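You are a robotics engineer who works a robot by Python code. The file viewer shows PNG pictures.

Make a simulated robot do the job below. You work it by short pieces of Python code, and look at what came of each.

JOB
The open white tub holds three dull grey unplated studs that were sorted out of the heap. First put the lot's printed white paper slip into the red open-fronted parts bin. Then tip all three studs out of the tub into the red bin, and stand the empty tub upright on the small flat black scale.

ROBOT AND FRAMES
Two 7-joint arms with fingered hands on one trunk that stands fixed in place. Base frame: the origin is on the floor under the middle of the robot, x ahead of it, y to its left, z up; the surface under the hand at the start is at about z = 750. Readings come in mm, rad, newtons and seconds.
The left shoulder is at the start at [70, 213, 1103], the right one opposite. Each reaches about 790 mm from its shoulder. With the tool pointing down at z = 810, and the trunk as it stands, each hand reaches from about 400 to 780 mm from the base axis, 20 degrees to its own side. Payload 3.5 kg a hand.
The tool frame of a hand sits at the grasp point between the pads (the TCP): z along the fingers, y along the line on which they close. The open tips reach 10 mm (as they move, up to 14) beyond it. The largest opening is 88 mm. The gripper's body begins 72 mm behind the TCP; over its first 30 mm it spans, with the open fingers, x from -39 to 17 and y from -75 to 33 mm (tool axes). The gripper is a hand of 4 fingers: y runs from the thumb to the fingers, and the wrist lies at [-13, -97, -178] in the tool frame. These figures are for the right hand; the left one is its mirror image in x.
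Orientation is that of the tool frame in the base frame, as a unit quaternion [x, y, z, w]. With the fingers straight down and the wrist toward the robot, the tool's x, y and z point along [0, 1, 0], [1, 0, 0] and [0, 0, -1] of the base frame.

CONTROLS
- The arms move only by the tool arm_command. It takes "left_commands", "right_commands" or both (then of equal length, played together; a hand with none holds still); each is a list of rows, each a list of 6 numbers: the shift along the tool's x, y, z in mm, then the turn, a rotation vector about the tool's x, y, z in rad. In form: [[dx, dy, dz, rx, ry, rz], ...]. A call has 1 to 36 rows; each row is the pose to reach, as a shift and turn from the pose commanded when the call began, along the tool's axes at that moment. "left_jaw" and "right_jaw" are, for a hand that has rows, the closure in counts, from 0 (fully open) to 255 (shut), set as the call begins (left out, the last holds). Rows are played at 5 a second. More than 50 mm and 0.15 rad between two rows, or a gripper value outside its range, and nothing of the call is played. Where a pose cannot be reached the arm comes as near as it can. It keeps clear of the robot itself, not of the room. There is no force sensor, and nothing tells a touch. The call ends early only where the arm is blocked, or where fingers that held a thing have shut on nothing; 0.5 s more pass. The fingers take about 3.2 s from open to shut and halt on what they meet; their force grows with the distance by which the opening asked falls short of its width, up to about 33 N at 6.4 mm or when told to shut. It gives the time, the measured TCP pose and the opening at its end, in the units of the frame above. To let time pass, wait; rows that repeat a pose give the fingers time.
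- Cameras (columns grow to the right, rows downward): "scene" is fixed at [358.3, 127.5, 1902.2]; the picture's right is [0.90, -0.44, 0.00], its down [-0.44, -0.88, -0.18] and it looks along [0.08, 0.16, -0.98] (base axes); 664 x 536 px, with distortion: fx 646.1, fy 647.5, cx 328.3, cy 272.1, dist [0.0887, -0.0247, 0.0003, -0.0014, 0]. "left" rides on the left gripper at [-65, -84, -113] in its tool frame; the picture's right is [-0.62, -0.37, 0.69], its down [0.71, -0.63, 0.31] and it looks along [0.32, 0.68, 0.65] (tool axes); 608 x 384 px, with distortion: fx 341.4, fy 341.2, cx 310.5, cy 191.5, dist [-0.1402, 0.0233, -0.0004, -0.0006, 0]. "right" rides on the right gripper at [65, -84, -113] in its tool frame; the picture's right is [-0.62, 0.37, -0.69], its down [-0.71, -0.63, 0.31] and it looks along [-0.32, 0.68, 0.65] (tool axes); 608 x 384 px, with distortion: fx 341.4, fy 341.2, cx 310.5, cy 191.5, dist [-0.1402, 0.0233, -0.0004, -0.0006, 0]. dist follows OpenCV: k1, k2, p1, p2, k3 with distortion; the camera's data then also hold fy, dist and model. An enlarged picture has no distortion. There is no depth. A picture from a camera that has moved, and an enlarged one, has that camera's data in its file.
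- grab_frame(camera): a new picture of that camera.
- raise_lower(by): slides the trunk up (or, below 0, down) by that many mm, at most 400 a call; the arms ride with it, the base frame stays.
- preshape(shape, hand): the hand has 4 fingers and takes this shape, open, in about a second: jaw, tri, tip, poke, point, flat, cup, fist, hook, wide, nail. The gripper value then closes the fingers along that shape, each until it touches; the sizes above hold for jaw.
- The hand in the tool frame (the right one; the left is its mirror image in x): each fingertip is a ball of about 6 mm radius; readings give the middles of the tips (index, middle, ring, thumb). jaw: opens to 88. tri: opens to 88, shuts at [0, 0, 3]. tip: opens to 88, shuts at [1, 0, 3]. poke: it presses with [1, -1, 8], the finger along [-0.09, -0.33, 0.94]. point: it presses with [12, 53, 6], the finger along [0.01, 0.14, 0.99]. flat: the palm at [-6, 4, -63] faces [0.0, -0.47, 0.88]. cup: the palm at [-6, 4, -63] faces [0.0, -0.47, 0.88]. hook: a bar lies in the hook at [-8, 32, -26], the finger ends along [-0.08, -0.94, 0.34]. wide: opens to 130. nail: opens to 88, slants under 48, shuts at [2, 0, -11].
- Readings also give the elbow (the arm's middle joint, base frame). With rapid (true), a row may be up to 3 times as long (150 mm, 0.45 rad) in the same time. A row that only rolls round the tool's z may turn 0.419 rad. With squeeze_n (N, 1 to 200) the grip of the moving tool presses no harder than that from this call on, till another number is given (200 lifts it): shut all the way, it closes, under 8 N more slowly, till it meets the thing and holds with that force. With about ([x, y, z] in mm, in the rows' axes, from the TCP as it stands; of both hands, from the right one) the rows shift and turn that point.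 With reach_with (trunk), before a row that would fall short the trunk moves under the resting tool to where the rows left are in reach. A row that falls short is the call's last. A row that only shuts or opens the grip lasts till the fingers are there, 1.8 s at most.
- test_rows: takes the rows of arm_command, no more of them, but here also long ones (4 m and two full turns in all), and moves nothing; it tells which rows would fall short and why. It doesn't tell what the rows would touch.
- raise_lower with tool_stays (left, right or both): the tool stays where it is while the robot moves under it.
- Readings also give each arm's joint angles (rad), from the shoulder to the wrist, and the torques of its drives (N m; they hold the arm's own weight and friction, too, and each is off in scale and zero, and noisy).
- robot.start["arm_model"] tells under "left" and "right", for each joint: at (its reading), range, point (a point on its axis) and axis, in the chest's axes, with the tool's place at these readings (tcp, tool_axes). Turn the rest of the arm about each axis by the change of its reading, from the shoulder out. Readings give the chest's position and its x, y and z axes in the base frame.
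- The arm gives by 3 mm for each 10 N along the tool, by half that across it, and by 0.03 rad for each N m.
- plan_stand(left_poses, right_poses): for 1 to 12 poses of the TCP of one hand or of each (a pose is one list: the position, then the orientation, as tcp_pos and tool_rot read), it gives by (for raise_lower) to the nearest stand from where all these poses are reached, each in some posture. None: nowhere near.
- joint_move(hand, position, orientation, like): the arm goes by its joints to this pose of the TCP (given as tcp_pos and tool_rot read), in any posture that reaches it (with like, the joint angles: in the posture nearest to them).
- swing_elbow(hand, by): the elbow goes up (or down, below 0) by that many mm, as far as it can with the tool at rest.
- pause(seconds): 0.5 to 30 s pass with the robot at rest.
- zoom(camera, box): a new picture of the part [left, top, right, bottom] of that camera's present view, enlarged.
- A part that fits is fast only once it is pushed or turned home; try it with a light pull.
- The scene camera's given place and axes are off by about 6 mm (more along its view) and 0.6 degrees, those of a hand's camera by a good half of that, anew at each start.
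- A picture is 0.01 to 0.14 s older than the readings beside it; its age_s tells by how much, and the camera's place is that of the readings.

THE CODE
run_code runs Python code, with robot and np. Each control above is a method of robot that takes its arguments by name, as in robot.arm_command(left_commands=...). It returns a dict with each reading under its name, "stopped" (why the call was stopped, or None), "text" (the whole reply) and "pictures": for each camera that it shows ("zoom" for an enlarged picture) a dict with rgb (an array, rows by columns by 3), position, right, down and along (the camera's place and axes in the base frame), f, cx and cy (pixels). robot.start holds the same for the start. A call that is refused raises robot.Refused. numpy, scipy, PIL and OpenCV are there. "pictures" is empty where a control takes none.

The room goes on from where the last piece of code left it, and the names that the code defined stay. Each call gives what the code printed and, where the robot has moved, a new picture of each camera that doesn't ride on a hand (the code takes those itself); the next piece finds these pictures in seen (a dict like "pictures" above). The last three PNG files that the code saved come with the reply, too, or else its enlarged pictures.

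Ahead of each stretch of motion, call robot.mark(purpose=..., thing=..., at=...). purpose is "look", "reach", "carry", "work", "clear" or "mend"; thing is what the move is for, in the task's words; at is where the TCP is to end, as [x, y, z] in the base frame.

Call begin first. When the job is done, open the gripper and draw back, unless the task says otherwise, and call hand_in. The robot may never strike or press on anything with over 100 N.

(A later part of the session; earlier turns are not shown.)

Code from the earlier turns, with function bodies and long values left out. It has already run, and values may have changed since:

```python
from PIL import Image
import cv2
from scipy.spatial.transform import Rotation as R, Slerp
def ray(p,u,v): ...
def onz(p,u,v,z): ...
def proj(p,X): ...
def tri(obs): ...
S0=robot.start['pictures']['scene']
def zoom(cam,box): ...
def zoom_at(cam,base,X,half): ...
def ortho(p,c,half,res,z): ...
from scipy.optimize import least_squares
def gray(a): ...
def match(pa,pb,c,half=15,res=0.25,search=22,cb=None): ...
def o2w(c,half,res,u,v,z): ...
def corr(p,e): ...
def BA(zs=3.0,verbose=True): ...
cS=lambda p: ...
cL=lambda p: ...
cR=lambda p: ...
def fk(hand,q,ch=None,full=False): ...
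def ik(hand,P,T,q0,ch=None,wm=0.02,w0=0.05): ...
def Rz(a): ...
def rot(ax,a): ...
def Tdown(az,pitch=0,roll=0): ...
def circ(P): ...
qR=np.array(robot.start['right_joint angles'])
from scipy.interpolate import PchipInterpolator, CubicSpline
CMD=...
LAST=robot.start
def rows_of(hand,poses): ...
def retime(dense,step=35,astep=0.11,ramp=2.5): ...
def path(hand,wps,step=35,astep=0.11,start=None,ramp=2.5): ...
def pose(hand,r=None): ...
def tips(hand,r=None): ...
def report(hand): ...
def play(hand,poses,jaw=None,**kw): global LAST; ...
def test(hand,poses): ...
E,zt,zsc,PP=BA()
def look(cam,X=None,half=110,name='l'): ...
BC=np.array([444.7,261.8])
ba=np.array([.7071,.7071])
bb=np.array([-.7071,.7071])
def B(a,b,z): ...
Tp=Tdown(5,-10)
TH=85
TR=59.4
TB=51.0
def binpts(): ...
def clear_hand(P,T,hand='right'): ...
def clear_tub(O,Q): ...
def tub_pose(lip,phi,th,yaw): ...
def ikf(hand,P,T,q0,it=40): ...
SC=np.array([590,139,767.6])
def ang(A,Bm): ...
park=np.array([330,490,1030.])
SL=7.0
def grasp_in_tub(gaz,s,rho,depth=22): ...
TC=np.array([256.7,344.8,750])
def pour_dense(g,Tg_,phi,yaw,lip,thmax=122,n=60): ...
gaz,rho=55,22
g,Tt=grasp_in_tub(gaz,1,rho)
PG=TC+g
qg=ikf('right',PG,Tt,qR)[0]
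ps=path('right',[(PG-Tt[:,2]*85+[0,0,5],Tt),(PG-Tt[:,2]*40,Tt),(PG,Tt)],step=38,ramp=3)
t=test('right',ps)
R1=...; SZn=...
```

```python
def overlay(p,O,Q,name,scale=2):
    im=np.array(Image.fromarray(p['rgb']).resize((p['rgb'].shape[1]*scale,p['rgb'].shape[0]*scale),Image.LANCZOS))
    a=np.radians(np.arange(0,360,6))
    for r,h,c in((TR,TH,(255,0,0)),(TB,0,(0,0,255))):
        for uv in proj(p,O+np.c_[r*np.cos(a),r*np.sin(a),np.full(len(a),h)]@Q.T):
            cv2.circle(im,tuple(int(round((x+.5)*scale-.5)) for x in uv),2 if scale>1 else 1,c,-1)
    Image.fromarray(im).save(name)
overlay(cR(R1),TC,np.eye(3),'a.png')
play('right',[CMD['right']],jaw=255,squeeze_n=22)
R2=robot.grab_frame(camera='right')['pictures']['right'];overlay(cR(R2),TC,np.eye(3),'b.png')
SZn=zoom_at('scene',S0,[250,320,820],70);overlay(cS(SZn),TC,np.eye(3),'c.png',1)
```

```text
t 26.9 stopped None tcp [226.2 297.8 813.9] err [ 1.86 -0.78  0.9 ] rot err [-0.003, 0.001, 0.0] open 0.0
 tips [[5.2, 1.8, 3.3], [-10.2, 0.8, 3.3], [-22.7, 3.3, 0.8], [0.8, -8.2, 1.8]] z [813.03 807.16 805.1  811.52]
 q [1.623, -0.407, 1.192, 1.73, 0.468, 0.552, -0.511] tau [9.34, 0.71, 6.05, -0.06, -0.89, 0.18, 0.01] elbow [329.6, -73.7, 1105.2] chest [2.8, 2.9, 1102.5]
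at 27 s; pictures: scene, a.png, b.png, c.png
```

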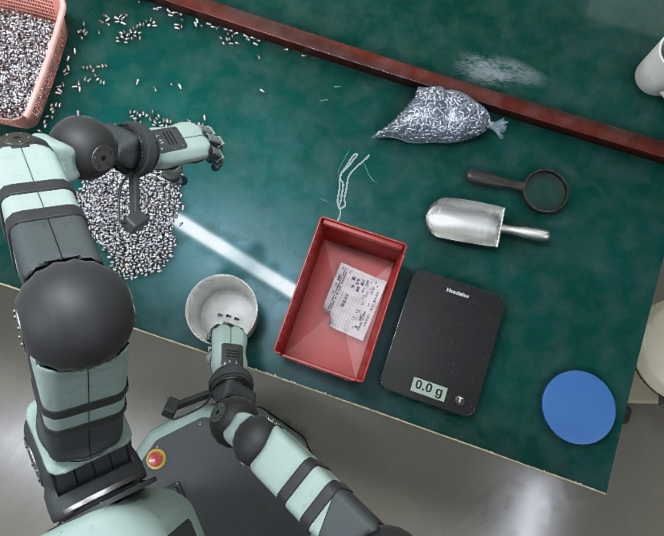

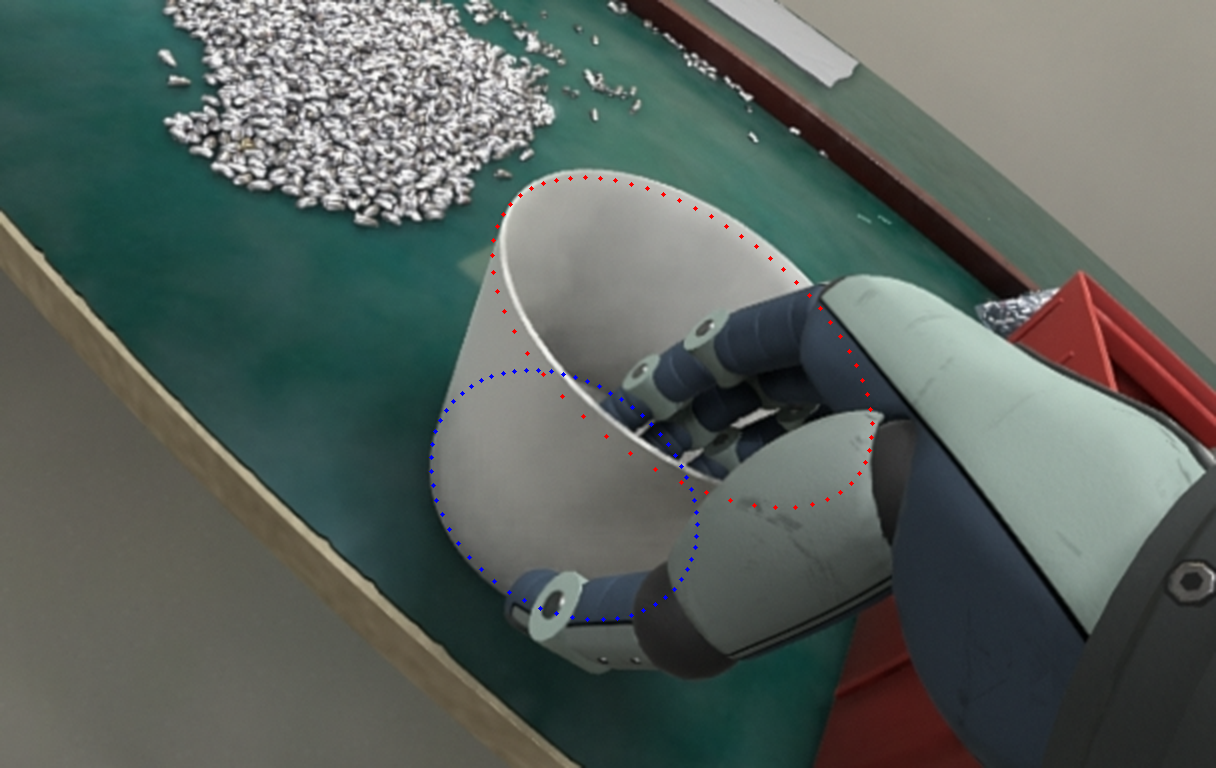

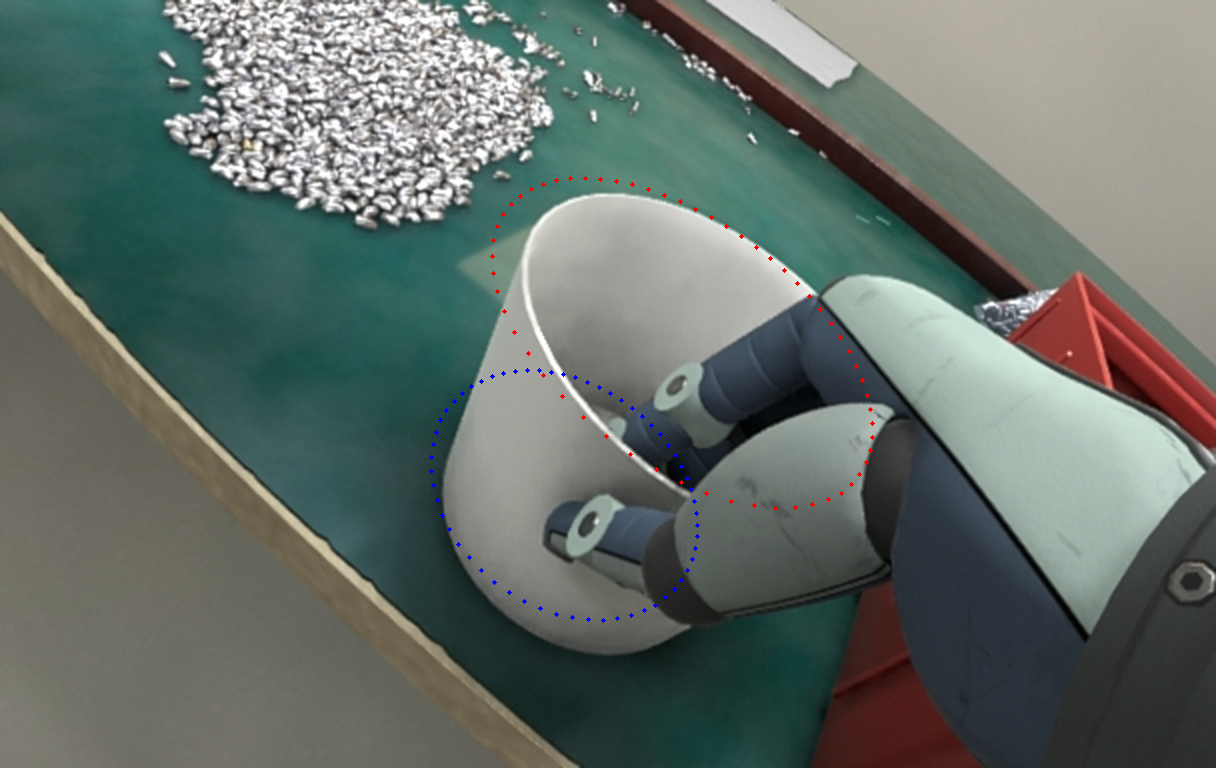

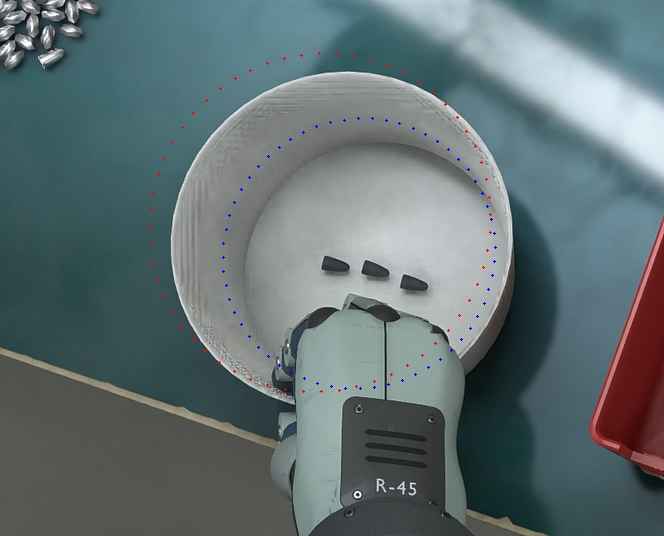

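```python
robot.mark(purpose='carry',thing='open white tub',at=(PG+[22,-3,125]).tolist())
ps=path('right',[(PG+[2,-1,45],Tt),(PG+[22,-3,125],Rz(-8)@Tt)],step=26,ramp=3)
t=test('right',ps)
if 'every row is in reach' in t['text']:
    play('right',ps)
    R3=robot.grab_frame(camera='right')['pictures']['right']
    Image.fromarray(R3['rgb']).resize((1216,768),Image.LANCZOS).save('b.png')
    SZ3=zoom_at('scene',S0,[280,325,930],70);Image.fromarray(SZ3['rgb']).save('c.png')
```

```text
every row is in reach
right fingertips at the last pose, as now bent (base frame): [[244.0, 300.0, 938.0], [253.0, 291.0, 933.0], [265.0, 283.0, 931.0], [240.0, 290.0, 937.0]]
t 29.0 stopped None tcp [246.6 294.6 939.7] err [ 0.26 -0.98  1.7 ] rot err [-0.003, -0.001, -0.003] open 0.0
 tips [[5.2, 1.8, 3.3], [-8.8, 1.3, 2.1], [-22.7, 2.6, 0.3], [0.8, -8.2, 1.8]] z [938.82 934.67 931.34 937.31]
 q [1.827, -0.356, 1.581, 1.806, 0.92, 0.476, -0.182] tau [9.59, 2.23, 6.54, -1.39, -0.75, 0.34, -0.01] elbow [327.2, -84.7, 1172.0] chest [2.8, 2.2, 1103.8]
at 29 s; pictures: scene, b.png, c.png
```

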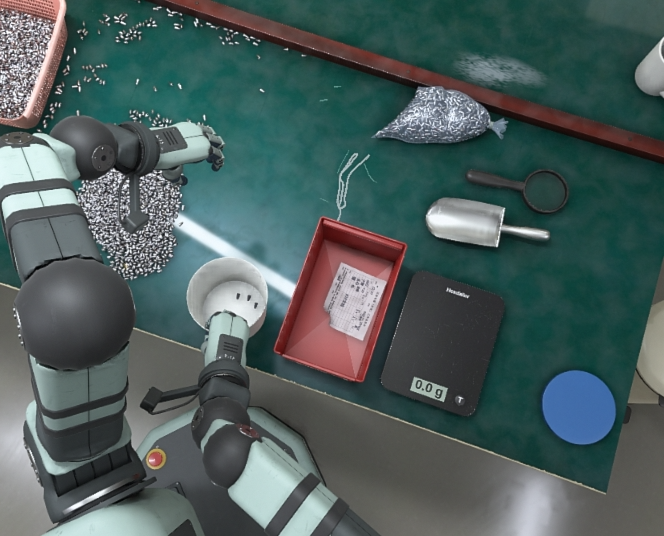

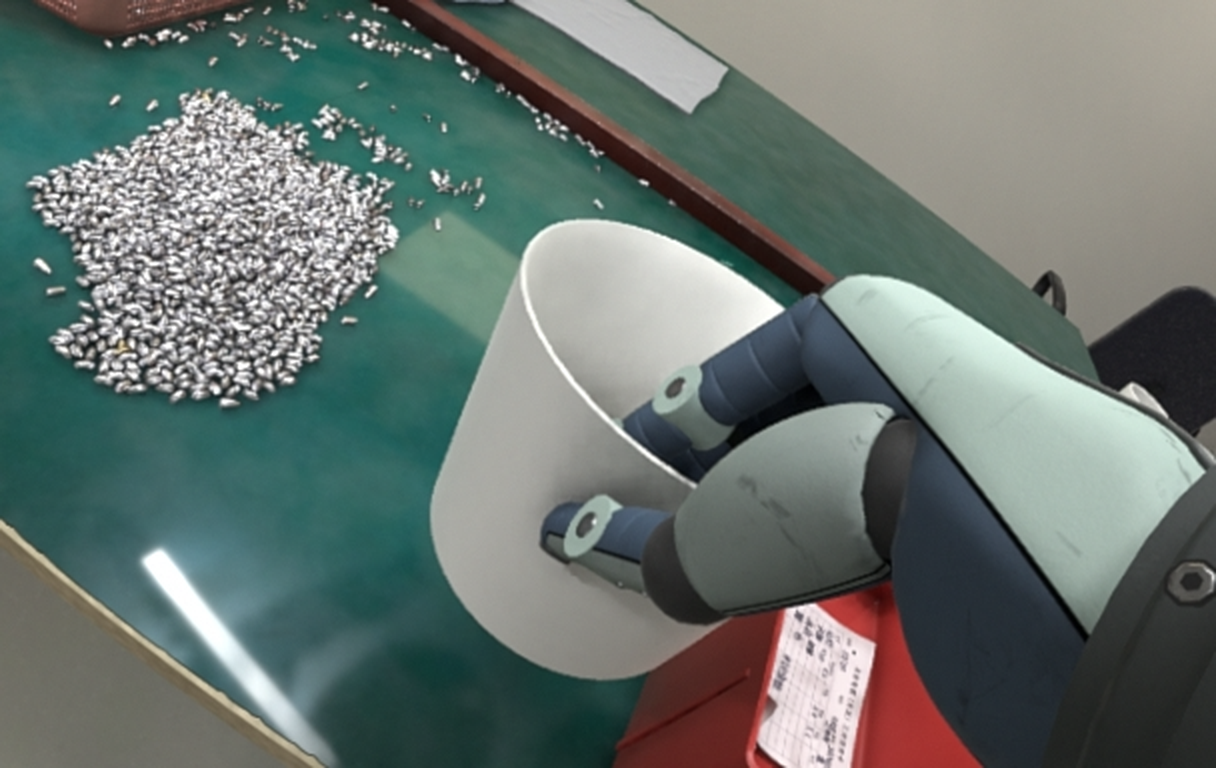

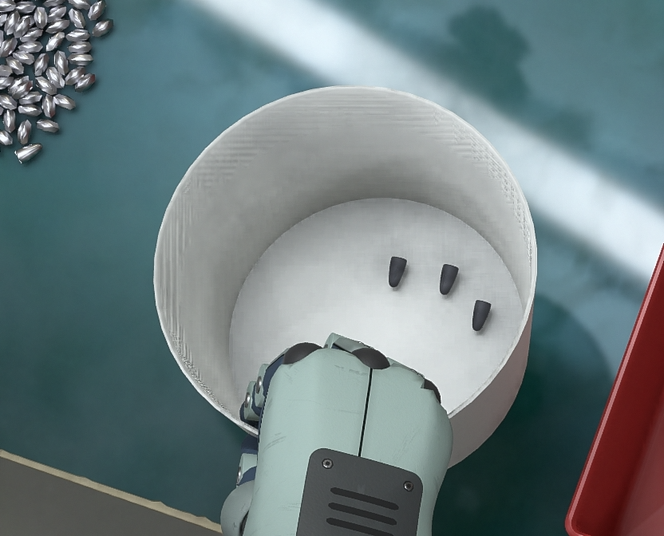

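```python
from scipy.spatial import cKDTree
def curve_res(p,O,Q,r,h,pts):
    a=np.radians(np.arange(0,360.1,1));uv=proj(p,O+np.c_[r*np.cos(a),r*np.sin(a),np.full(len(a),h)]@Q.T)
    out=[]
    for q in pts:
        i=min(np.argmin(np.linalg.norm(uv-q,axis=1)),359);t=uv[i+1]-uv[i];t/=np.linalg.norm(t);d=q-uv[i];out.append(t[0]*d[1]-t[1]*d[0])
    return np.array(out)/p['f']*np.linalg.norm(O+Q[:,2]*h-p['position'])
def fit_tub(data,O0,Q0):
    def mk(x): return O0+x[:3],Q0@R.from_rotvec([x[3],x[4],0]).as_matrix()
    f=lambda x:np.concatenate([curve_res(p,*mk(x),r,h,np.array(pts,float)) for p,r,h,pts in data])
    s=least_squares(f,np.zeros(5),x_scale=[1,1,1,.02,.02],diff_step=None);O,Q=mk(s.x)
    print('O',O,'axis',Q[:,2].round(3).tolist(),'tilt',np.degrees(np.arccos(Q[2,2])).round(1),'rms',np.sqrt(np.mean(s.fun**2)).round(2));return O,Q
h2=lambda L:np.array(L)/2-.25
# refine the right camera on the tub as it stood
rim1=h2([(499,240),(590,169),(525,186),(700,201),(790,263),(520,315),(570,385),(640,444),(700,476)]);bot1=h2([(430,470),(440,520),(470,565),(495,586)])
botS=[(217,305),(355,171),(260,207),(450,207),(250,396),(300,430)]
def f(x):
    p=corr(R1,x[:6]);O=TC+[x[6],x[7],0];I=np.eye(3);th,tr,tb=x[8:11]
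    return np.r_[(x[:6]-E[2])/np.r_[2,2,2,[np.radians(.2)]*3],x[6:8]/1.5,curve_res(p,O,I,tr,th,rim1)/.4,curve_res(p,O,I,tb,0,bot1)/.6,(th-85)/2,(tr-59.2)/.4,(tb-50.7)/.6]
s=least_squares(f,np.r_[E[2],0,0,85,59.4,51],x_scale='jac');print(s.x,s.cost)
ER2=s.x[:6];cR2=lambda p:corr(p,ER2);TH,TR,TB=s.x[8:11]
rim3=h2([(519,275),(535,235),(595,219),(690,244),(770,296),(535,337),(580,396),(640,451),(685,483)]);bot3=h2([(430,515),(445,580),(490,636),(550,670),(600,679),(640,674)])
rimS3=[(154,275),(350,86),(538,260),(205,150),(480,135),(195,392),(485,390)];botS3=[(229,340),(385,198),(272,245),(480,232),(520,295)]
O1,Q1=fit_tub([(cR2(R3),TR,TH,rim3),(cR2(R3),TB,0,bot3)],TC+[30,-15,122],np.eye(3))
O1,Q1=fit_tub([(cR2(R3),TR,TH,rim3),(cR2(R3),TB,0,bot3),(cS(SZ3),TR,TH,rimS3),(cS(SZ3),49.5,2,botS3)],TC+[30,-15,122],np.eye(3))
overlay(cR2(R3),O1,Q1,'b.png');overlay(cS(SZ3),O1,Q1,'c.png',1)
Pc,Tc=CMD['right'];gI=Q1.T@(Pc-O1);TI=Q1.T@Tc;print(gI,np.degrees(np.arctan2(gI[1],gI[0])))
qg=np.array(LAST['right_joint angles'])
for phi in(270,285,300):
    for yaw in(-50,-65,-80,-95):
        d=Rz(phi)@[1,0,0];lip=B(5,0,850)-d*25
        O,Q=tub_pose(lip,phi,125,yaw);P2=O+Q@gI;T2=Q@TI
        q,e,mg,Pp=ikf('right',P2,T2,qg)
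        print(phi,yaw,'rel',round(phi-(np.degrees(np.arctan2(gI[1],gI[0]))%360+yaw)),'hand',round(clear_hand(P2,T2)),'tub',round(clear_tub(O,Q)),q,round(mg,2),Pp[3].round(),Pp[5].round(),round(ang(Tc,T2)))
```

```text
[-2.9   0.32 -3.62 -0.    0.   -0.   -0.08 -0.3  89.07 58.9  51.14] 4.222653568366131
O [279.43 318.59 871.03] axis [0.072, 0.096, 0.993] tilt 6.9 rms 0.39
O [281.03 318.56 869.54] axis [0.073, 0.097, 0.993] tilt 7.0 rms 0.83
[-39.5  -29.41  63.19] -143.3292139875382
270 -50 rel 103 hand -33 tub 21 [ 0.35 -0.4   0.97  0.03 -1.47  0.2   0.35] 0.0 [146. -76. 850.] [283.  35. 685.] 134
270 -65 rel 118 hand -19 tub 21 [ 0.28 -0.4   1.74  1.08 -0.97 -0.23 -0.44] 0.0 [147. -72. 853.] [255. 175. 826.] 137
270 -80 rel 133 hand 4 tub 21 [ 0.44 -0.24  1.61  1.4  -0.94  0.2  -0.3 ] 0.16 [ 191. -115.  850.] [258. 148. 870.] 140
270 -95 rel 148 hand 35 tub 21 [ 0.68 -0.11  1.52  1.61 -0.83  0.56  0.02] 0.29 [ 251. -153.  875.] [274. 121. 909.] 144
285 -50 rel 118 hand 10 tub 18 [ 0.47 -0.18  1.61  1.29 -0.85 -0.09 -0.22] 0.22 [ 201. -133.  848.] [283. 130. 828.] 132
285 -65 rel 133 hand 35 tub 18 [ 0.66 -0.04  1.53  1.54 -0.74  0.24  0.01] 0.37 [ 249. -174.  869.] [294. 103. 870.] 135
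285 -80 rel 148 hand 29 tub 18 [ 0.85  0.08  1.52  1.69 -0.48  0.43  0.38] 0.48 [ 293. -208.  906.] [318.  80. 909.] 138
285 -95 rel 163 hand 30 tub 18 [ 1.03  0.15  1.57  1.73 -0.12  0.42  0.84] 0.55 [ 325. -229.  951.] [351.  64. 944.] 143
300 -50 rel 133 hand 4 tub 16 [ 0.8   0.1   1.53  1.56 -0.49  0.07  0.28] 0.5 [ 283. -213.  895.] [342.  69. 870.] 130
300 -65 rel 148 hand 6 tub 16 [ 0.97  0.17  1.56  1.63 -0.21  0.13  0.61] 0.57 [ 313. -235.  933.] [370.  53. 909.] 133
300 -80 rel 163 hand 17 tub 16 [1.12 0.18 1.6  1.59 0.07 0.02 0.93] 0.58 [ 336. -239.  973.] [407.  46. 944.] 137
300 -95 rel 178 hand 20 tub 16 [ 1.24  0.13  1.63  1.44  0.3  -0.21  1.16] 0.54 [ 351. -225. 1008.] [449.  49. 971.] 141
at 29 s; pictures: b.png, c.png
```

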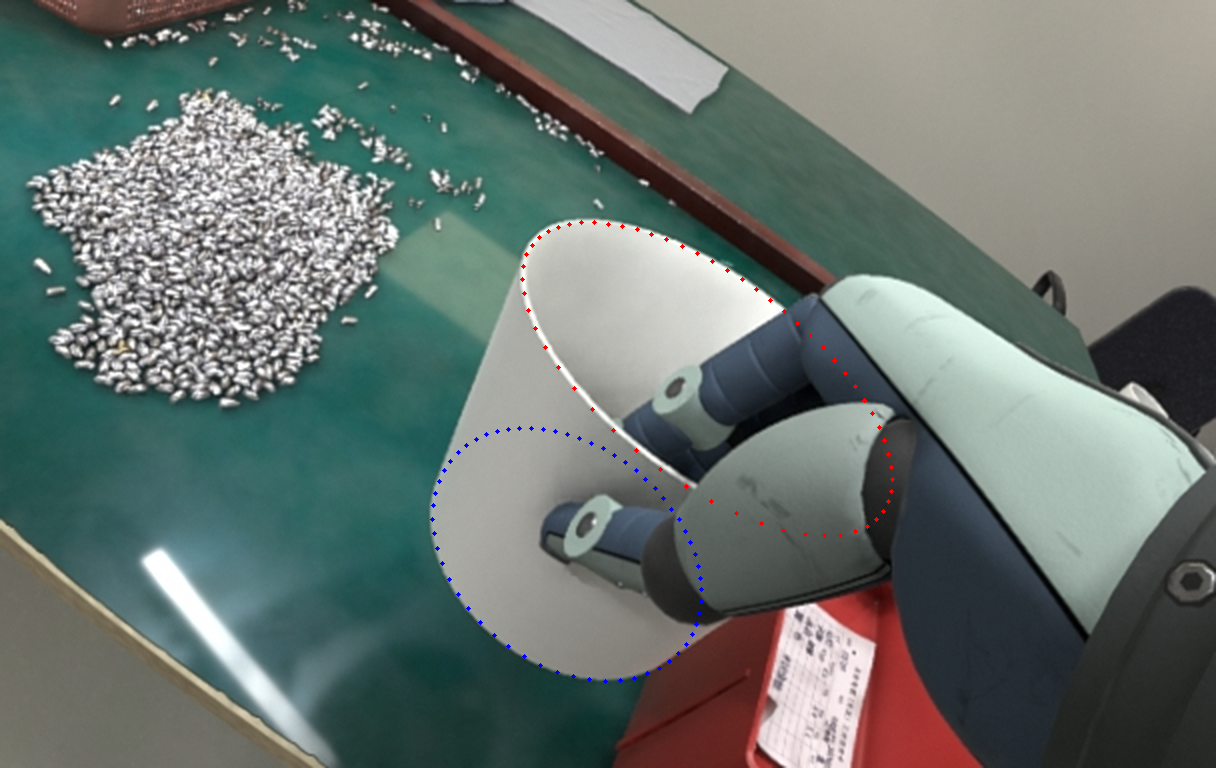

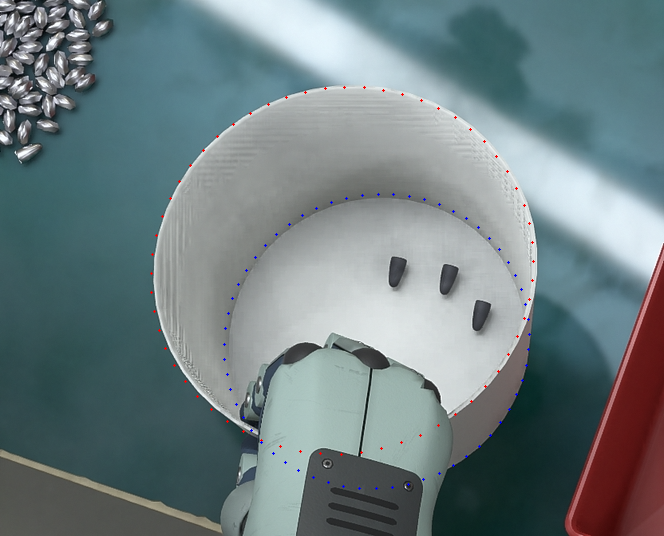

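```python
phi,yaw=285,-72;d=Rz(phi)@[1,0,0];lip=B(5,0,850)-d*25
lip0=O1+Q1@(d*TR+[0,0,TH]);print(lip0,lip)
sk=[0,1,2,3,3.6,4.3]
Lk=[lip0,np.r_[(lip0+(lip-lip0)*.33)[:2],972],np.r_[(lip0+(lip-lip0)*.85)[:2],935],np.r_[lip[:2],882],np.r_[lip[:2],864],lip]
thk=[0,20,55,88,106,125];ywk=[0,yaw*.3,yaw*.7,yaw*.97,yaw,yaw]
tt=np.linspace(0,sk[-1],120);dn=[];rv1=R.from_matrix(Q1).as_rotvec()
for x,l,a,y in zip(tt,PchipInterpolator(sk,Lk)(tt),PchipInterpolator(sk,thk)(tt),PchipInterpolator(sk,ywk)(tt)):
    O,Q=tub_pose(l,phi,a,y);W=R.from_rotvec(rv1*max(0,1-x/2)).as_matrix();O=l+W@(O-l);Q=W@Q
    dn.append((O+Q@gI,Q@TI,a))
Ps=np.array([x[0] for x in dn]);Rs=R.from_matrix([x[1] for x in dn]);tl=np.array([x[2] for x in dn])
ast=np.interp(tl[1:],[0,65,90,125],[.125,.125,.065,.065])
ds=np.maximum(np.linalg.norm(np.diff(Ps,axis=0),axis=1)/26,(Rs[1:]*Rs[:-1].inv()).magnitude()/ast);ss=np.r_[0,np.cumsum(ds)]
n=int(np.ceil(ss[-1]))+2;v=np.minimum(1,np.minimum(np.arange(n)+.7,n-np.arange(n)-.3)/2.5);tq=np.minimum(np.cumsum(v)/v.sum()*ss[-1],ss[-1])
pour=[(np.array([np.interp(x,ss,Ps[:,k]) for k in range(3)]),Slerp(ss,Rs)(x).as_matrix()) for x in tq]
def tub_of(P,T): Q=T@TI.T;return P-Q@gI,Q
def show(ps):
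    for P,T in ps:
        O,Q=tub_of(P,T);ax=Q[:,2];dd=np.array([0,0,-1.])+ax*ax[2];dd/=max(1e-9,np.linalg.norm(dd));l=O+ax*TH+dd*TR
        print(P.round(),'tilt',round(np.degrees(np.arccos(min(1,ax[2])))),'lip ab',((l[:2]-BC)@np.c_[ba,bb]).round(),round(l[2]),'clr hand',round(clear_hand(P,T)),'tub',round(clear_tub(O,Q)))
show(pour);print(len(pour));t=test('right',pour)
```

```text
[302.92 270.56 962.38] [441.77 289.48 850.  ]
[248. 298. 941.] tilt 6 lip ab [ -4. 156.] 955 clr hand 91 tub 31
[254. 303. 946.] tilt 5 lip ab [ -7. 121.] 963 clr hand 95 tub 31
[262. 310. 953.] tilt 7 lip ab [-40.  87.] 969 clr hand 97 tub 32
[271. 317. 959.] tilt 11 lip ab [-51.  81.] 971 clr hand 99 tub 33
[280. 323. 965.] tilt 16 lip ab [-51.  77.] 972 clr hand 100 tub 34
[290. 329. 971.] tilt 21 lip ab [-46.  71.] 971 clr hand 101 tub 36
[302. 334. 975.] tilt 26 lip ab [-38.  65.] 968 clr hand 100 tub 35
[315. 338. 978.] tilt 32 lip ab [-29.  58.] 963 clr hand 97 tub 34
[328. 341. 981.] tilt 37 lip ab [-21.  51.] 957 clr hand 94 tub 32
[340. 343. 984.] tilt 43 lip ab [-12.  44.] 950 clr hand 91 tub 30
[352. 343. 986.] tilt 49 lip ab [-5. 39.] 943 clr hand 88 tub 30
[361. 342. 988.] tilt 55 lip ab [ 1. 34.] 935 clr hand 86 tub 29
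[369. 339. 989.] tilt 61 lip ab [ 5. 31.] 927 clr hand 83 tub 28
[378. 335. 988.] tilt 66 lip ab [ 9. 28.] 918 clr hand 79 tub 26
[385. 330. 986.] tilt 71 lip ab [12. 26.] 908 clr hand 75 tub 23
[391. 325. 984.] tilt 76 lip ab [15. 24.] 900 clr hand 71 tub 20
[397. 320. 981.] tilt 81 lip ab [16. 23.] 892 clr hand 67 tub 17
[400. 314. 978.] tilt 85 lip ab [17. 22.] 886 clr hand 64 tub 15
[403. 308. 976.] tilt 89 lip ab [17. 22.] 881 clr hand 62 tub 14
[405. 302. 974.] tilt 92 lip ab [17. 22.] 877 clr hand 60 tub 14
[407. 296. 972.] tilt 96 lip ab [17. 22.] 873 clr hand 58 tub 13
[409. 290. 969.] tilt 100 lip ab [17. 22.] 870 clr hand 57 tub 13
[411. 284. 966.] tilt 103 lip ab [17. 22.] 866 clr hand 56 tub 13
[412. 278. 963.] tilt 107 lip ab [17. 22.] 863 clr hand 55 tub 14
[414. 272. 960.] tilt 111 lip ab [17. 22.] 860 clr hand 54 tub 14
[416. 266. 956.] tilt 114 lip ab [18. 22.] 857 clr hand 50 tub 15
[417. 260. 952.] tilt 118 lip ab [18. 22.] 855 clr hand 45 tub 16
[419. 254. 948.] tilt 122 lip ab [18. 22.] 852 clr hand 38 tub 17
[420. 250. 945.] tilt 124 lip ab [17. 22.] 851 clr hand 33 tub 18
[420. 248. 944.] tilt 125 lip ab [17. 22.] 850 clr hand 32 tub 18
30
every row is in reach
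right fingertips at the last pose, as now bent (base frame): [[426.0, 247.0, 948.0], [415.0, 254.0, 942.0], [406.0, 261.0, 935.0], [416.0, 245.0, 952.0]]
at 29 s; pictures: scene
```

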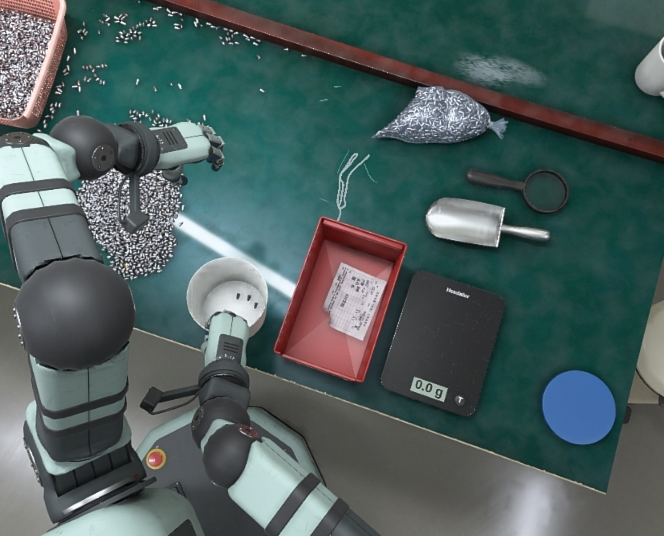

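```python
pour=[(P+[0,0,5*min(1,i/15)],T) for i,(P,T) in enumerate(pour)]
robot.mark(purpose='work',thing='tip the three studs out of the tub into the red bin',at=pour[-1][0].tolist())
play('right',pour+[pour[-1]]*2)
R4=robot.grab_frame(camera='right')['pictures']['right'];overlay(cR2(R4),*tub_of(*CMD['right']),'b.png')
SZ4=zoom_at('scene',S0,[440,260,820],110);Image.fromarray(SZ4['rgb']).save('c.png')
LZ10=zoom('left',[440,0,608,160]);Image.fromarray(LZ10['rgb']).save('l.png')
```

```text
t 35.6 stopped None tcp [420.9 247.  949.6] err [ 0.62 -1.19  0.46] rot err [0.004, 0.002, -0.002] open 0.0
 tips [[5.9, 1.6, 2.0], [-9.9, 1.5, 2.1], [-23.1, 2.9, 0.2], [0.3, -9.3, 3.1]] z [952.27 945.91 938.36 957.73]
 q [1.307, -0.159, 0.84, 1.576, -1.11, 0.724, 0.663] tau [12.03, -2.69, 5.65, 1.04, -1.12, -0.37, -0.03] elbow [342.9, -145.3, 1008.3] chest [3.1, 1.9, 1103.8]
at 36 s; pictures: scene, b.png, c.png, l.png
```

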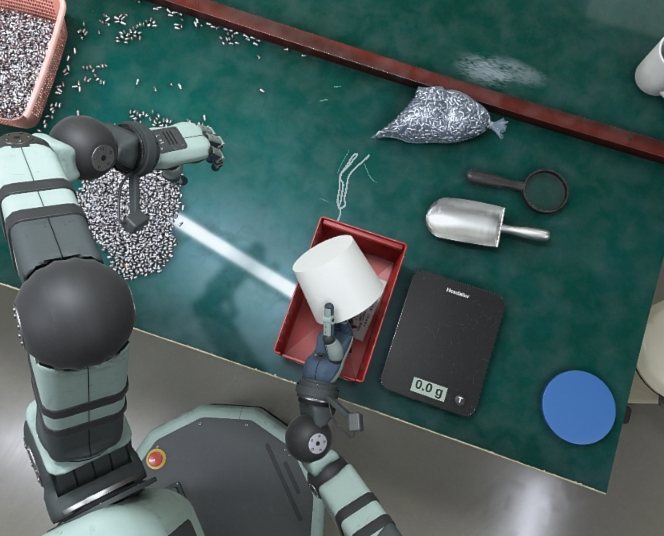

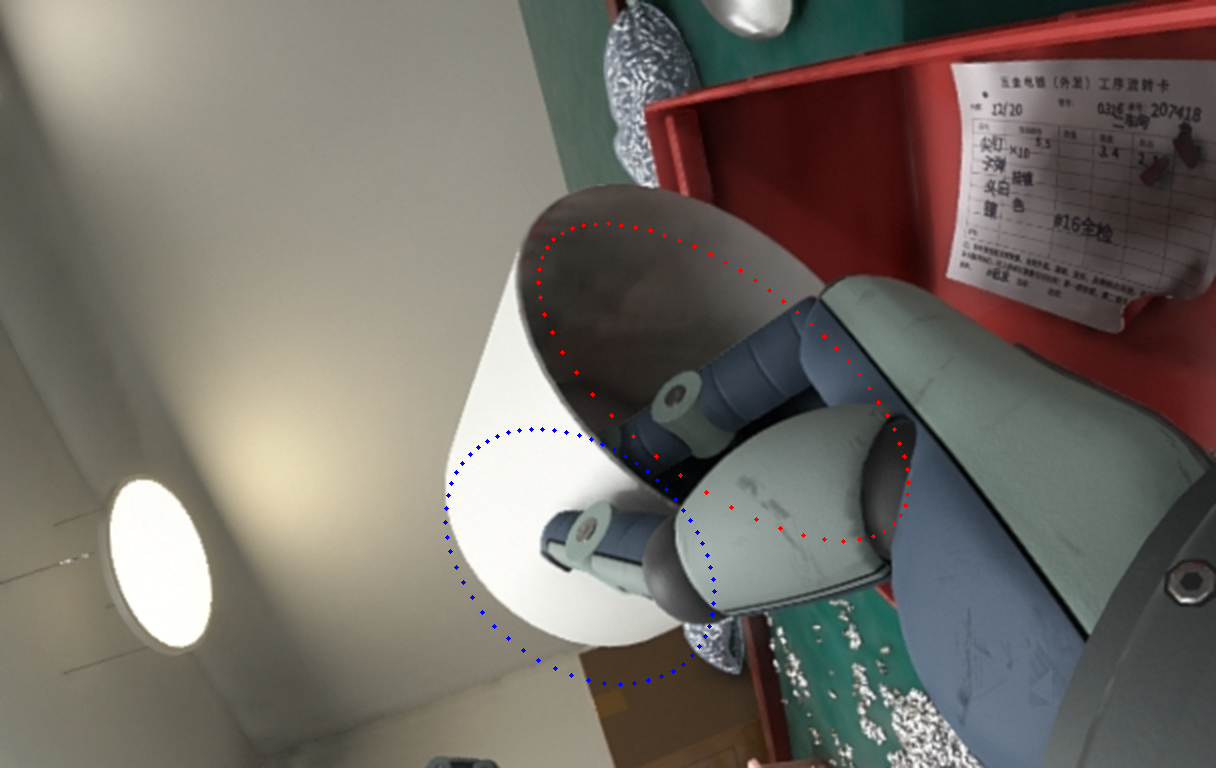

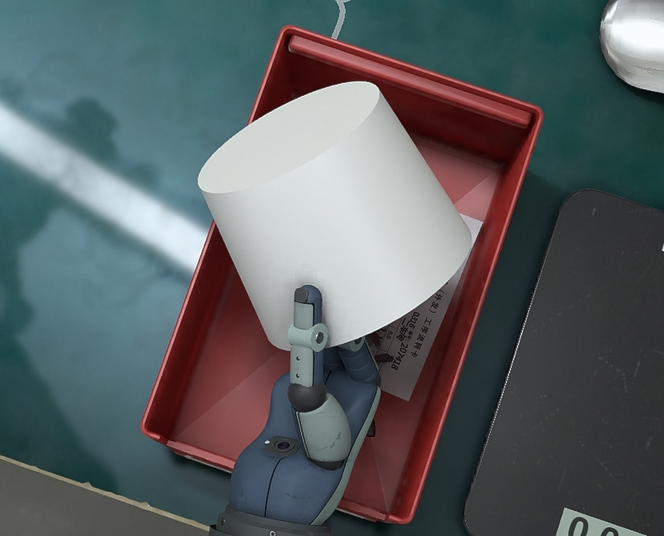

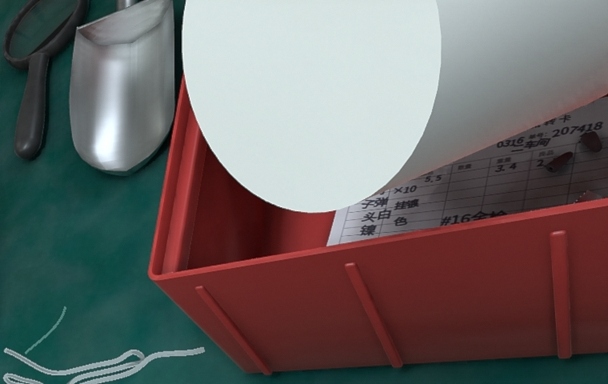

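```python
X3=onz(cS(SZ4),372,430,756);print(X3,(X3[:2]-BC)@np.c_[ba,bb])
z=zoom_at('scene',S0,X3+[0,15,0],45);Image.fromarray(z['rgb']).resize((1328,1072),Image.LANCZOS).save('c.png')
z=zoom('right',[240,80,430,260]);Image.fromarray(np.clip(z['rgb'].astype(float)*2,0,255).astype(np.uint8)).resize((1216,768),Image.LANCZOS).save('b.png')
rim4=h2([(515,280),(545,210),(620,184),(720,208),(800,266),(530,345),(575,420),(630,473),(675,505)]);bot4=h2([(445,490),(465,565),(520,620),(605,646),(670,635)])
O4,Q4=fit_tub([(cR2(R4),TR,TH,rim4),(cR2(R4),TB,0,bot4)],*tub_of(*CMD['right']));print(clear_tub(O4,Q4),tub_of(*CMD['right'])[1][:,2])
```

```text
[426.47 184.98 756.  ] [-67.21 -41.43]
O [443.44 323.33 949.6 ] axis [0.091, -0.867, -0.49] tilt 119.4 rms 0.51
27.470733346066424 [ 0.21 -0.79 -0.57]
at 36 s; pictures: c.png, b.png
```

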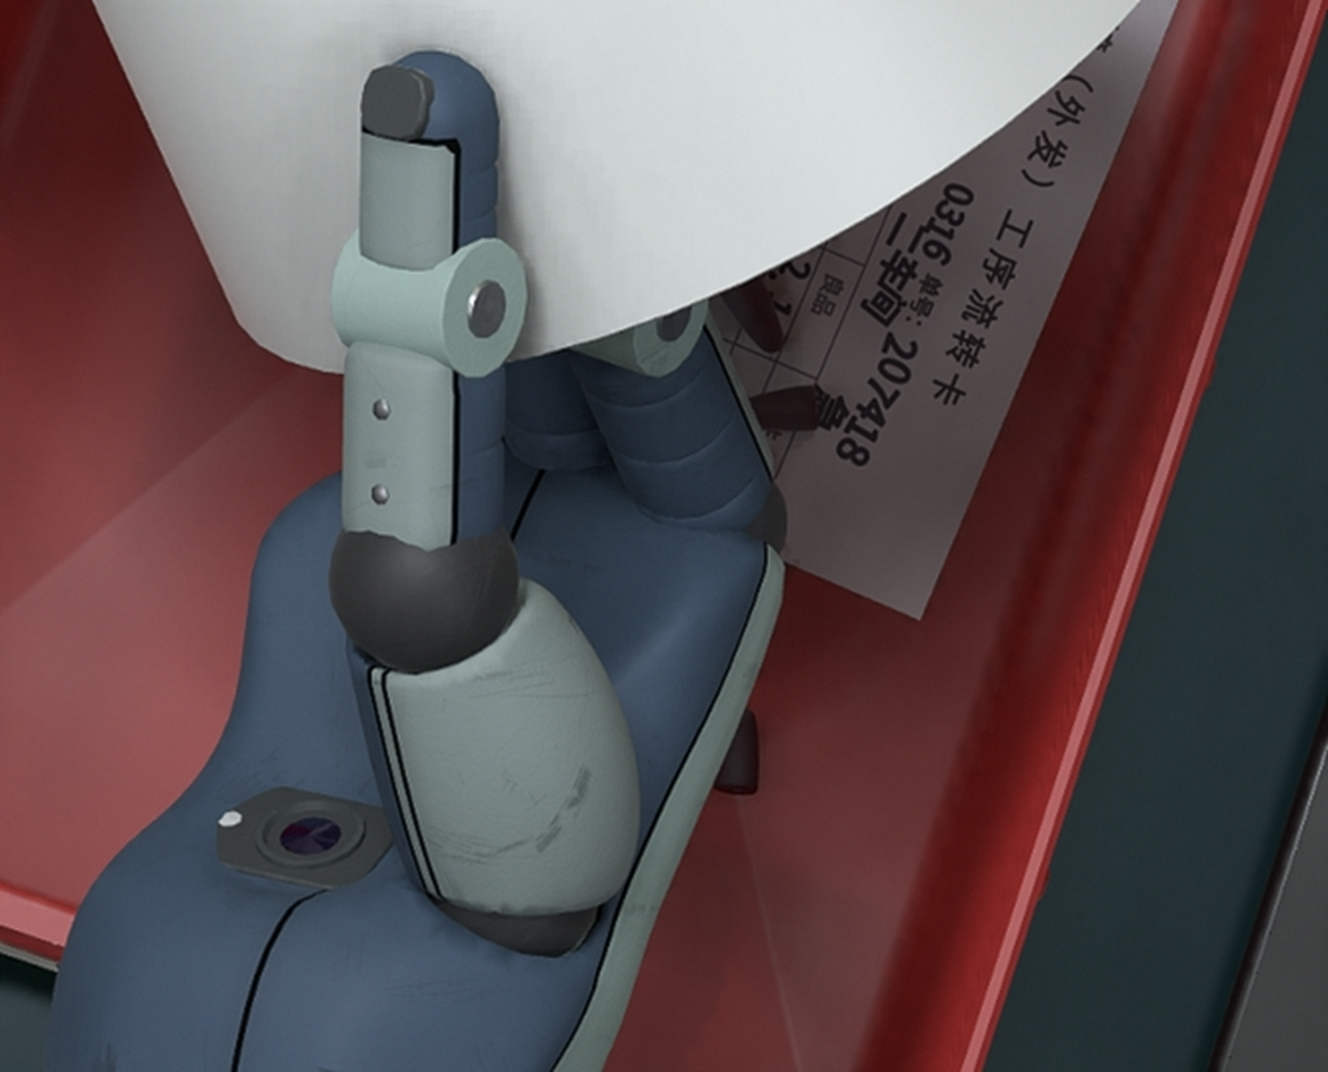

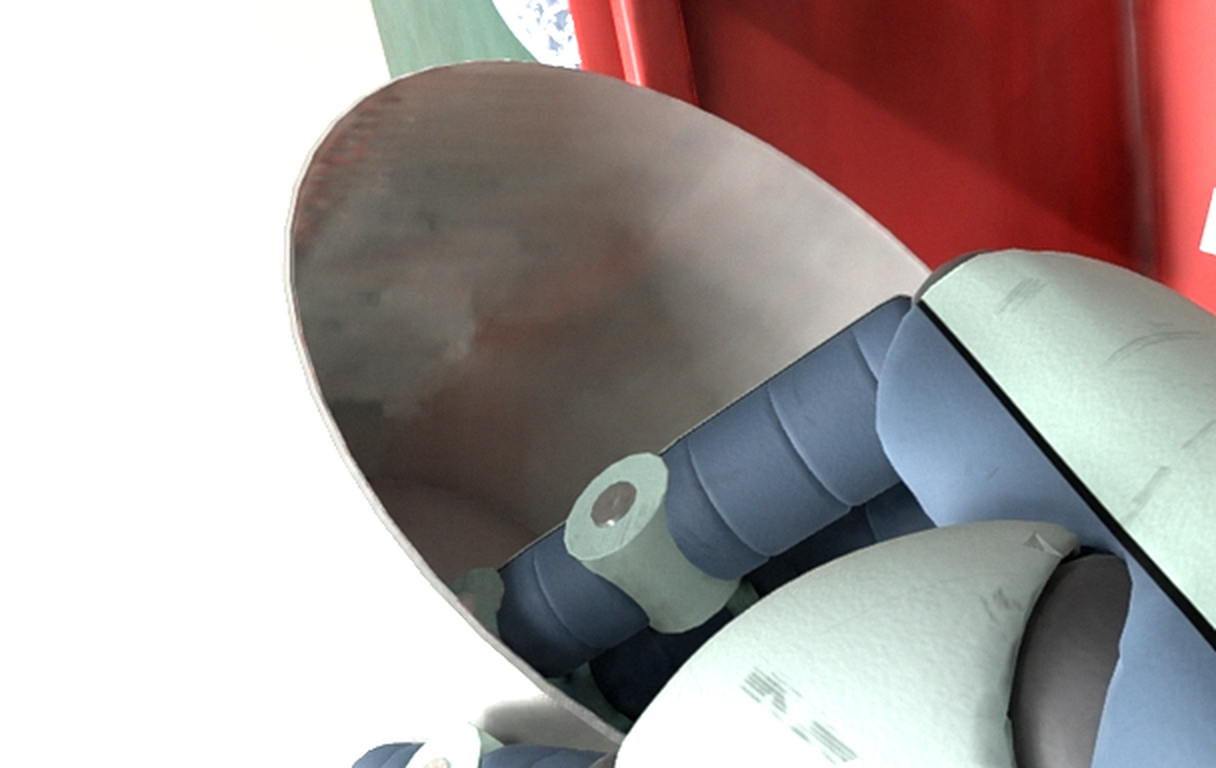

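```python
SC=np.array([585,132.5,767.6]);ywp=-25
def hand_of(O,Q): return O+Q@gI,Q@TI
def cpose(c,th,yw):
    Q=rot(np.cross([0,0,1],d),th)@Rz(yw);return hand_of(np.array(c,float)-Q[:,2]*TH/2,Q)
On,Qn=tub_of(*CMD['right']);print(On+Qn[:,2]*TH/2)
w=[cpose([462,262,958],92,-62),cpose([535,185,955],40,-42),cpose([580,138,912],8,-28),hand_of(SC+[0,0,22],Rz(ywp))]
ps=path('right',w,step=30,astep=.13,ramp=3);show(ps);print(len(ps))
t=test('right',ps)
ok='every row is in reach' in t['text'] and min(clear_hand(*p) for p in ps)>18 and min(clear_tub(*tub_of(*p)) for p in ps)>18
if ok:
    robot.mark(purpose='carry',thing='empty tub onto the black scale',at=hand_of(SC,Rz(ywp))[0].tolist())
    play('right',ps)
    R5=robot.grab_frame(camera='right')['pictures']['right'];overlay(cR2(R5),*tub_of(*CMD['right']),'b.png')
    SZ5=zoom_at('scene',S0,[570,125,820],90);overlay(cS(SZ5),*tub_of(*CMD['right']),'c.png',1)
```

```text
[441.07 292.09 928.79]
[420. 248. 952.] tilt 123 lip ab [16. 19.] 857 clr hand 35 tub 24
[421. 247. 959.] tilt 120 lip ab [13. 12.] 863 clr hand 38 tub 30
[422. 245. 969.] tilt 113 lip ab [ 8. -1.] 872 clr hand 41 tub 38
[424. 242. 979.] tilt 107 lip ab [  3. -15.] 882 clr hand 47 tub 43
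[427. 238. 986.] tilt 100 lip ab [ -3. -31.] 891 clr hand 54 tub 39
[430. 234. 989.] tilt 93 lip ab [ -8. -46.] 897 clr hand 59 tub 34
[434. 229. 989.] tilt 86 lip ab [-13. -63.] 901 clr hand 64 tub 32
[440. 223. 989.] tilt 80 lip ab [-17. -80.] 907 clr hand 69 tub 35
[448. 215. 988.] tilt 73 lip ab [-21. -99.] 913 clr hand 75 tub 35
[456. 207. 987.] tilt 66 lip ab [ -23. -118.] 920 clr hand 77 tub 29
[465. 199. 985.] tilt 60 lip ab [ -25. -136.] 928 clr hand 81 tub 19
[474. 190. 984.] tilt 53 lip ab [ -27. -153.] 935 clr hand 87 tub 19
[482. 182. 982.] tilt 47 lip ab [ -27. -168.] 943 clr hand 95 tub 27
[490. 174. 980.] tilt 40 lip ab [ -27. -182.] 951 clr hand 99 tub 36
[498. 166. 977.] tilt 34 lip ab [ -27. -195.] 958 clr hand 99 tub 43
[507. 156. 971.] tilt 27 lip ab [ -26. -208.] 961 clr hand 97 tub 47
[516. 146. 962.] tilt 21 lip ab [ -26. -221.] 961 clr hand 96 tub 47
[525. 135. 949.] tilt 14 lip ab [ -25. -233.] 958 clr hand 95 tub 47
[532. 128. 930.] tilt 8 lip ab [ -24. -239.] 947 clr hand 89 tub 54
[535. 124. 901.] tilt 4 lip ab [ -23. -241.] 923 clr hand 80 tub 60
[536. 123. 876.] tilt 2 lip ab [ -22. -242.] 900 clr hand 77 tub 60
[537. 123. 859.] tilt 1 lip ab [ -21. -242.] 885 clr hand 75 tub 59
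[537. 123. 853.] tilt 0 lip ab [   8. -191.] 879 clr hand 73 tub 58
23
every row is in reach
right fingertips at the last pose, as now bent (base frame): [[536.0, 128.0, 854.0], [543.0, 115.0, 848.0], [550.0, 104.0, 845.0], [529.0, 120.0, 849.0]]
t 40.7 stopped None tcp [537.1 121.3 853.6] err [ 0.33 -1.24  0.81] rot err [0.001, 0.005, 0.001] open 0.0
 tips [[5.9, 1.6, 2.0], [-9.9, 1.5, 2.1], [-23.1, 2.9, 0.2], [0.3, -9.3, 3.1]] z [854.44 848.32 845.34 848.72]
 q [2.019, -0.084, 0.6, 1.651, -0.019, 0.421, -0.169] tau [13.99, 1.98, 3.51, -3.03, -0.77, 0.32, 0.08] elbow [342.5, -172.0, 1211.0] chest [2.5, 1.5, 1102.3]
at 41 s; pictures: scene, b.png, c.png
```

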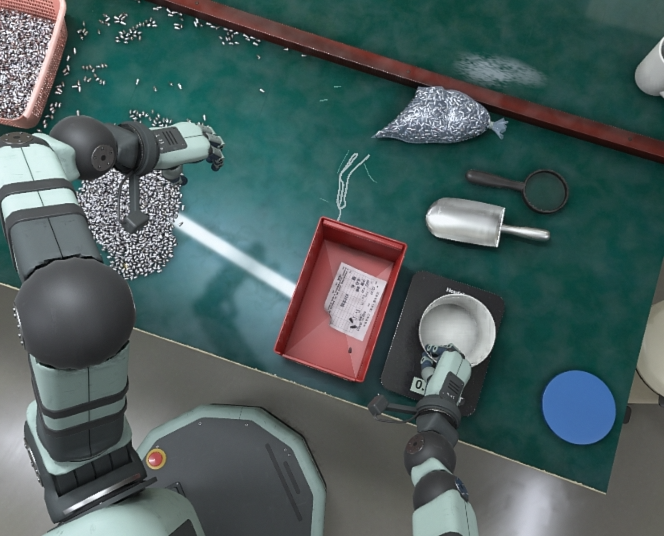

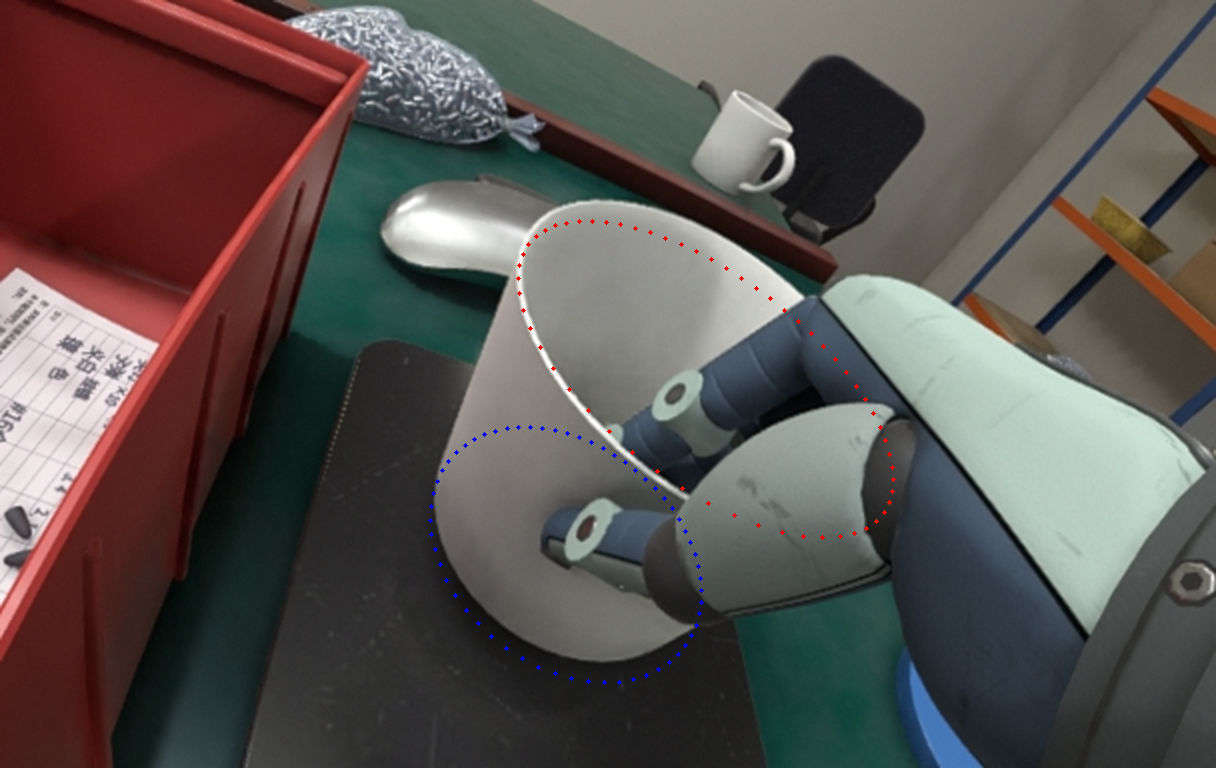

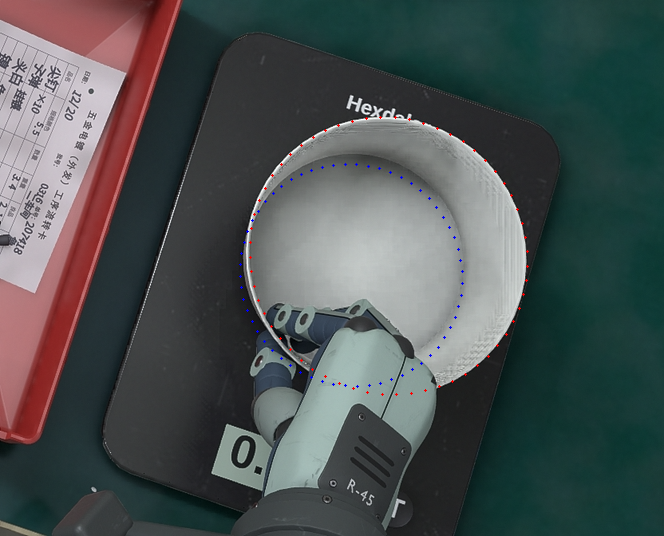

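```python
rim5=h2([(515,275),(540,218),(605,200),(710,229),(785,284),(530,337),(575,402),(635,461),(680,494)]);bot5=h2([(433,495),(455,570),(510,630),(600,661),(670,645)])
rimS5=[(244,255),(385,118),(527,255),(285,158),(485,158),(480,360),(270,335)];botS5=[(350,154),(465,255),(425,183),(285,176)]
O5,Q5=fit_tub([(cR2(R5),TR,TH,rim5),(cR2(R5),TB,0,bot5),(cS(SZ5),TR,TH,rimS5),(cS(SZ5),49.5,2,botS5)],*tub_of(*CMD['right']))
O5,Q5=fit_tub([(cR2(R5),TR,TH,rim5),(cR2(R5),TB,0,bot5)],*tub_of(*CMD['right']))
Pc,Tc=CMD['right'];gI=Q5.T@(Pc-O5);TI=Q5.T@Tc
ps=path('right',[hand_of(SC+[0,0,9],Rz(ywp)),hand_of(SC+[0,0,-1.0],Rz(ywp))],step=8,astep=.04,ramp=2.5);show(ps)
robot.mark(purpose='carry',thing='empty tub onto the black scale',at=ps[-1][0].tolist())
play('right',ps)
R6=robot.grab_frame(camera='right')['pictures']['right'];overlay(cR2(R6),SC,np.eye(3),'b.png')
SZ6=zoom_at('scene',S0,[570,125,820],90);overlay(cS(SZ6),SC,np.eye(3),'c.png',1)
```

```text
O [588.3  136.61 794.68] axis [-0.067, -0.044, 0.997] tilt 4.6 rms 0.53
O [588.76 136.71 794.41] axis [-0.068, -0.04, 0.997] tilt 4.6 rms 0.4
[537. 122. 851.] tilt 4 lip ab [ -50. -174.] 877 clr hand 73 tub 57
[537. 122. 848.] tilt 3 lip ab [ -50. -175.] 874 clr hand 73 tub 57
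[537. 121. 842.] tilt 1 lip ab [ -49. -176.] 869 clr hand 73 tub 58
[537. 121. 836.] tilt 0 lip ab [  65. -205.] 862 clr hand 70 tub 58
[537. 121. 831.] tilt 0 lip ab [  65. -205.] 858 clr hand 65 tub 59
[537. 121. 829.] tilt 0 lip ab [   8. -191.] 856 clr hand 64 tub 60
t 42.4 stopped None tcp [538.2 120.8 832.5] err [1.06 0.03 3.58] rot err [-0.001, 0.0, -0.0] open 0.0
 tips [[5.8, 0.9, 2.4], [-8.2, 0.7, 3.3], [-23.4, 2.5, 1.5], [1.2, -8.7, 3.9]] z [832.61 826.56 822.86 827.95]
 q [1.976, -0.108, 0.592, 1.576, 0.014, 0.332, -0.143] tau [12.56, 1.43, 2.14, -1.69, -0.17, -0.22, -0.07] elbow [346.3, -165.5, 1196.0] chest [2.7, 0.6, 1104.0]
at 42 s; pictures: scene, b.png, c.png
```

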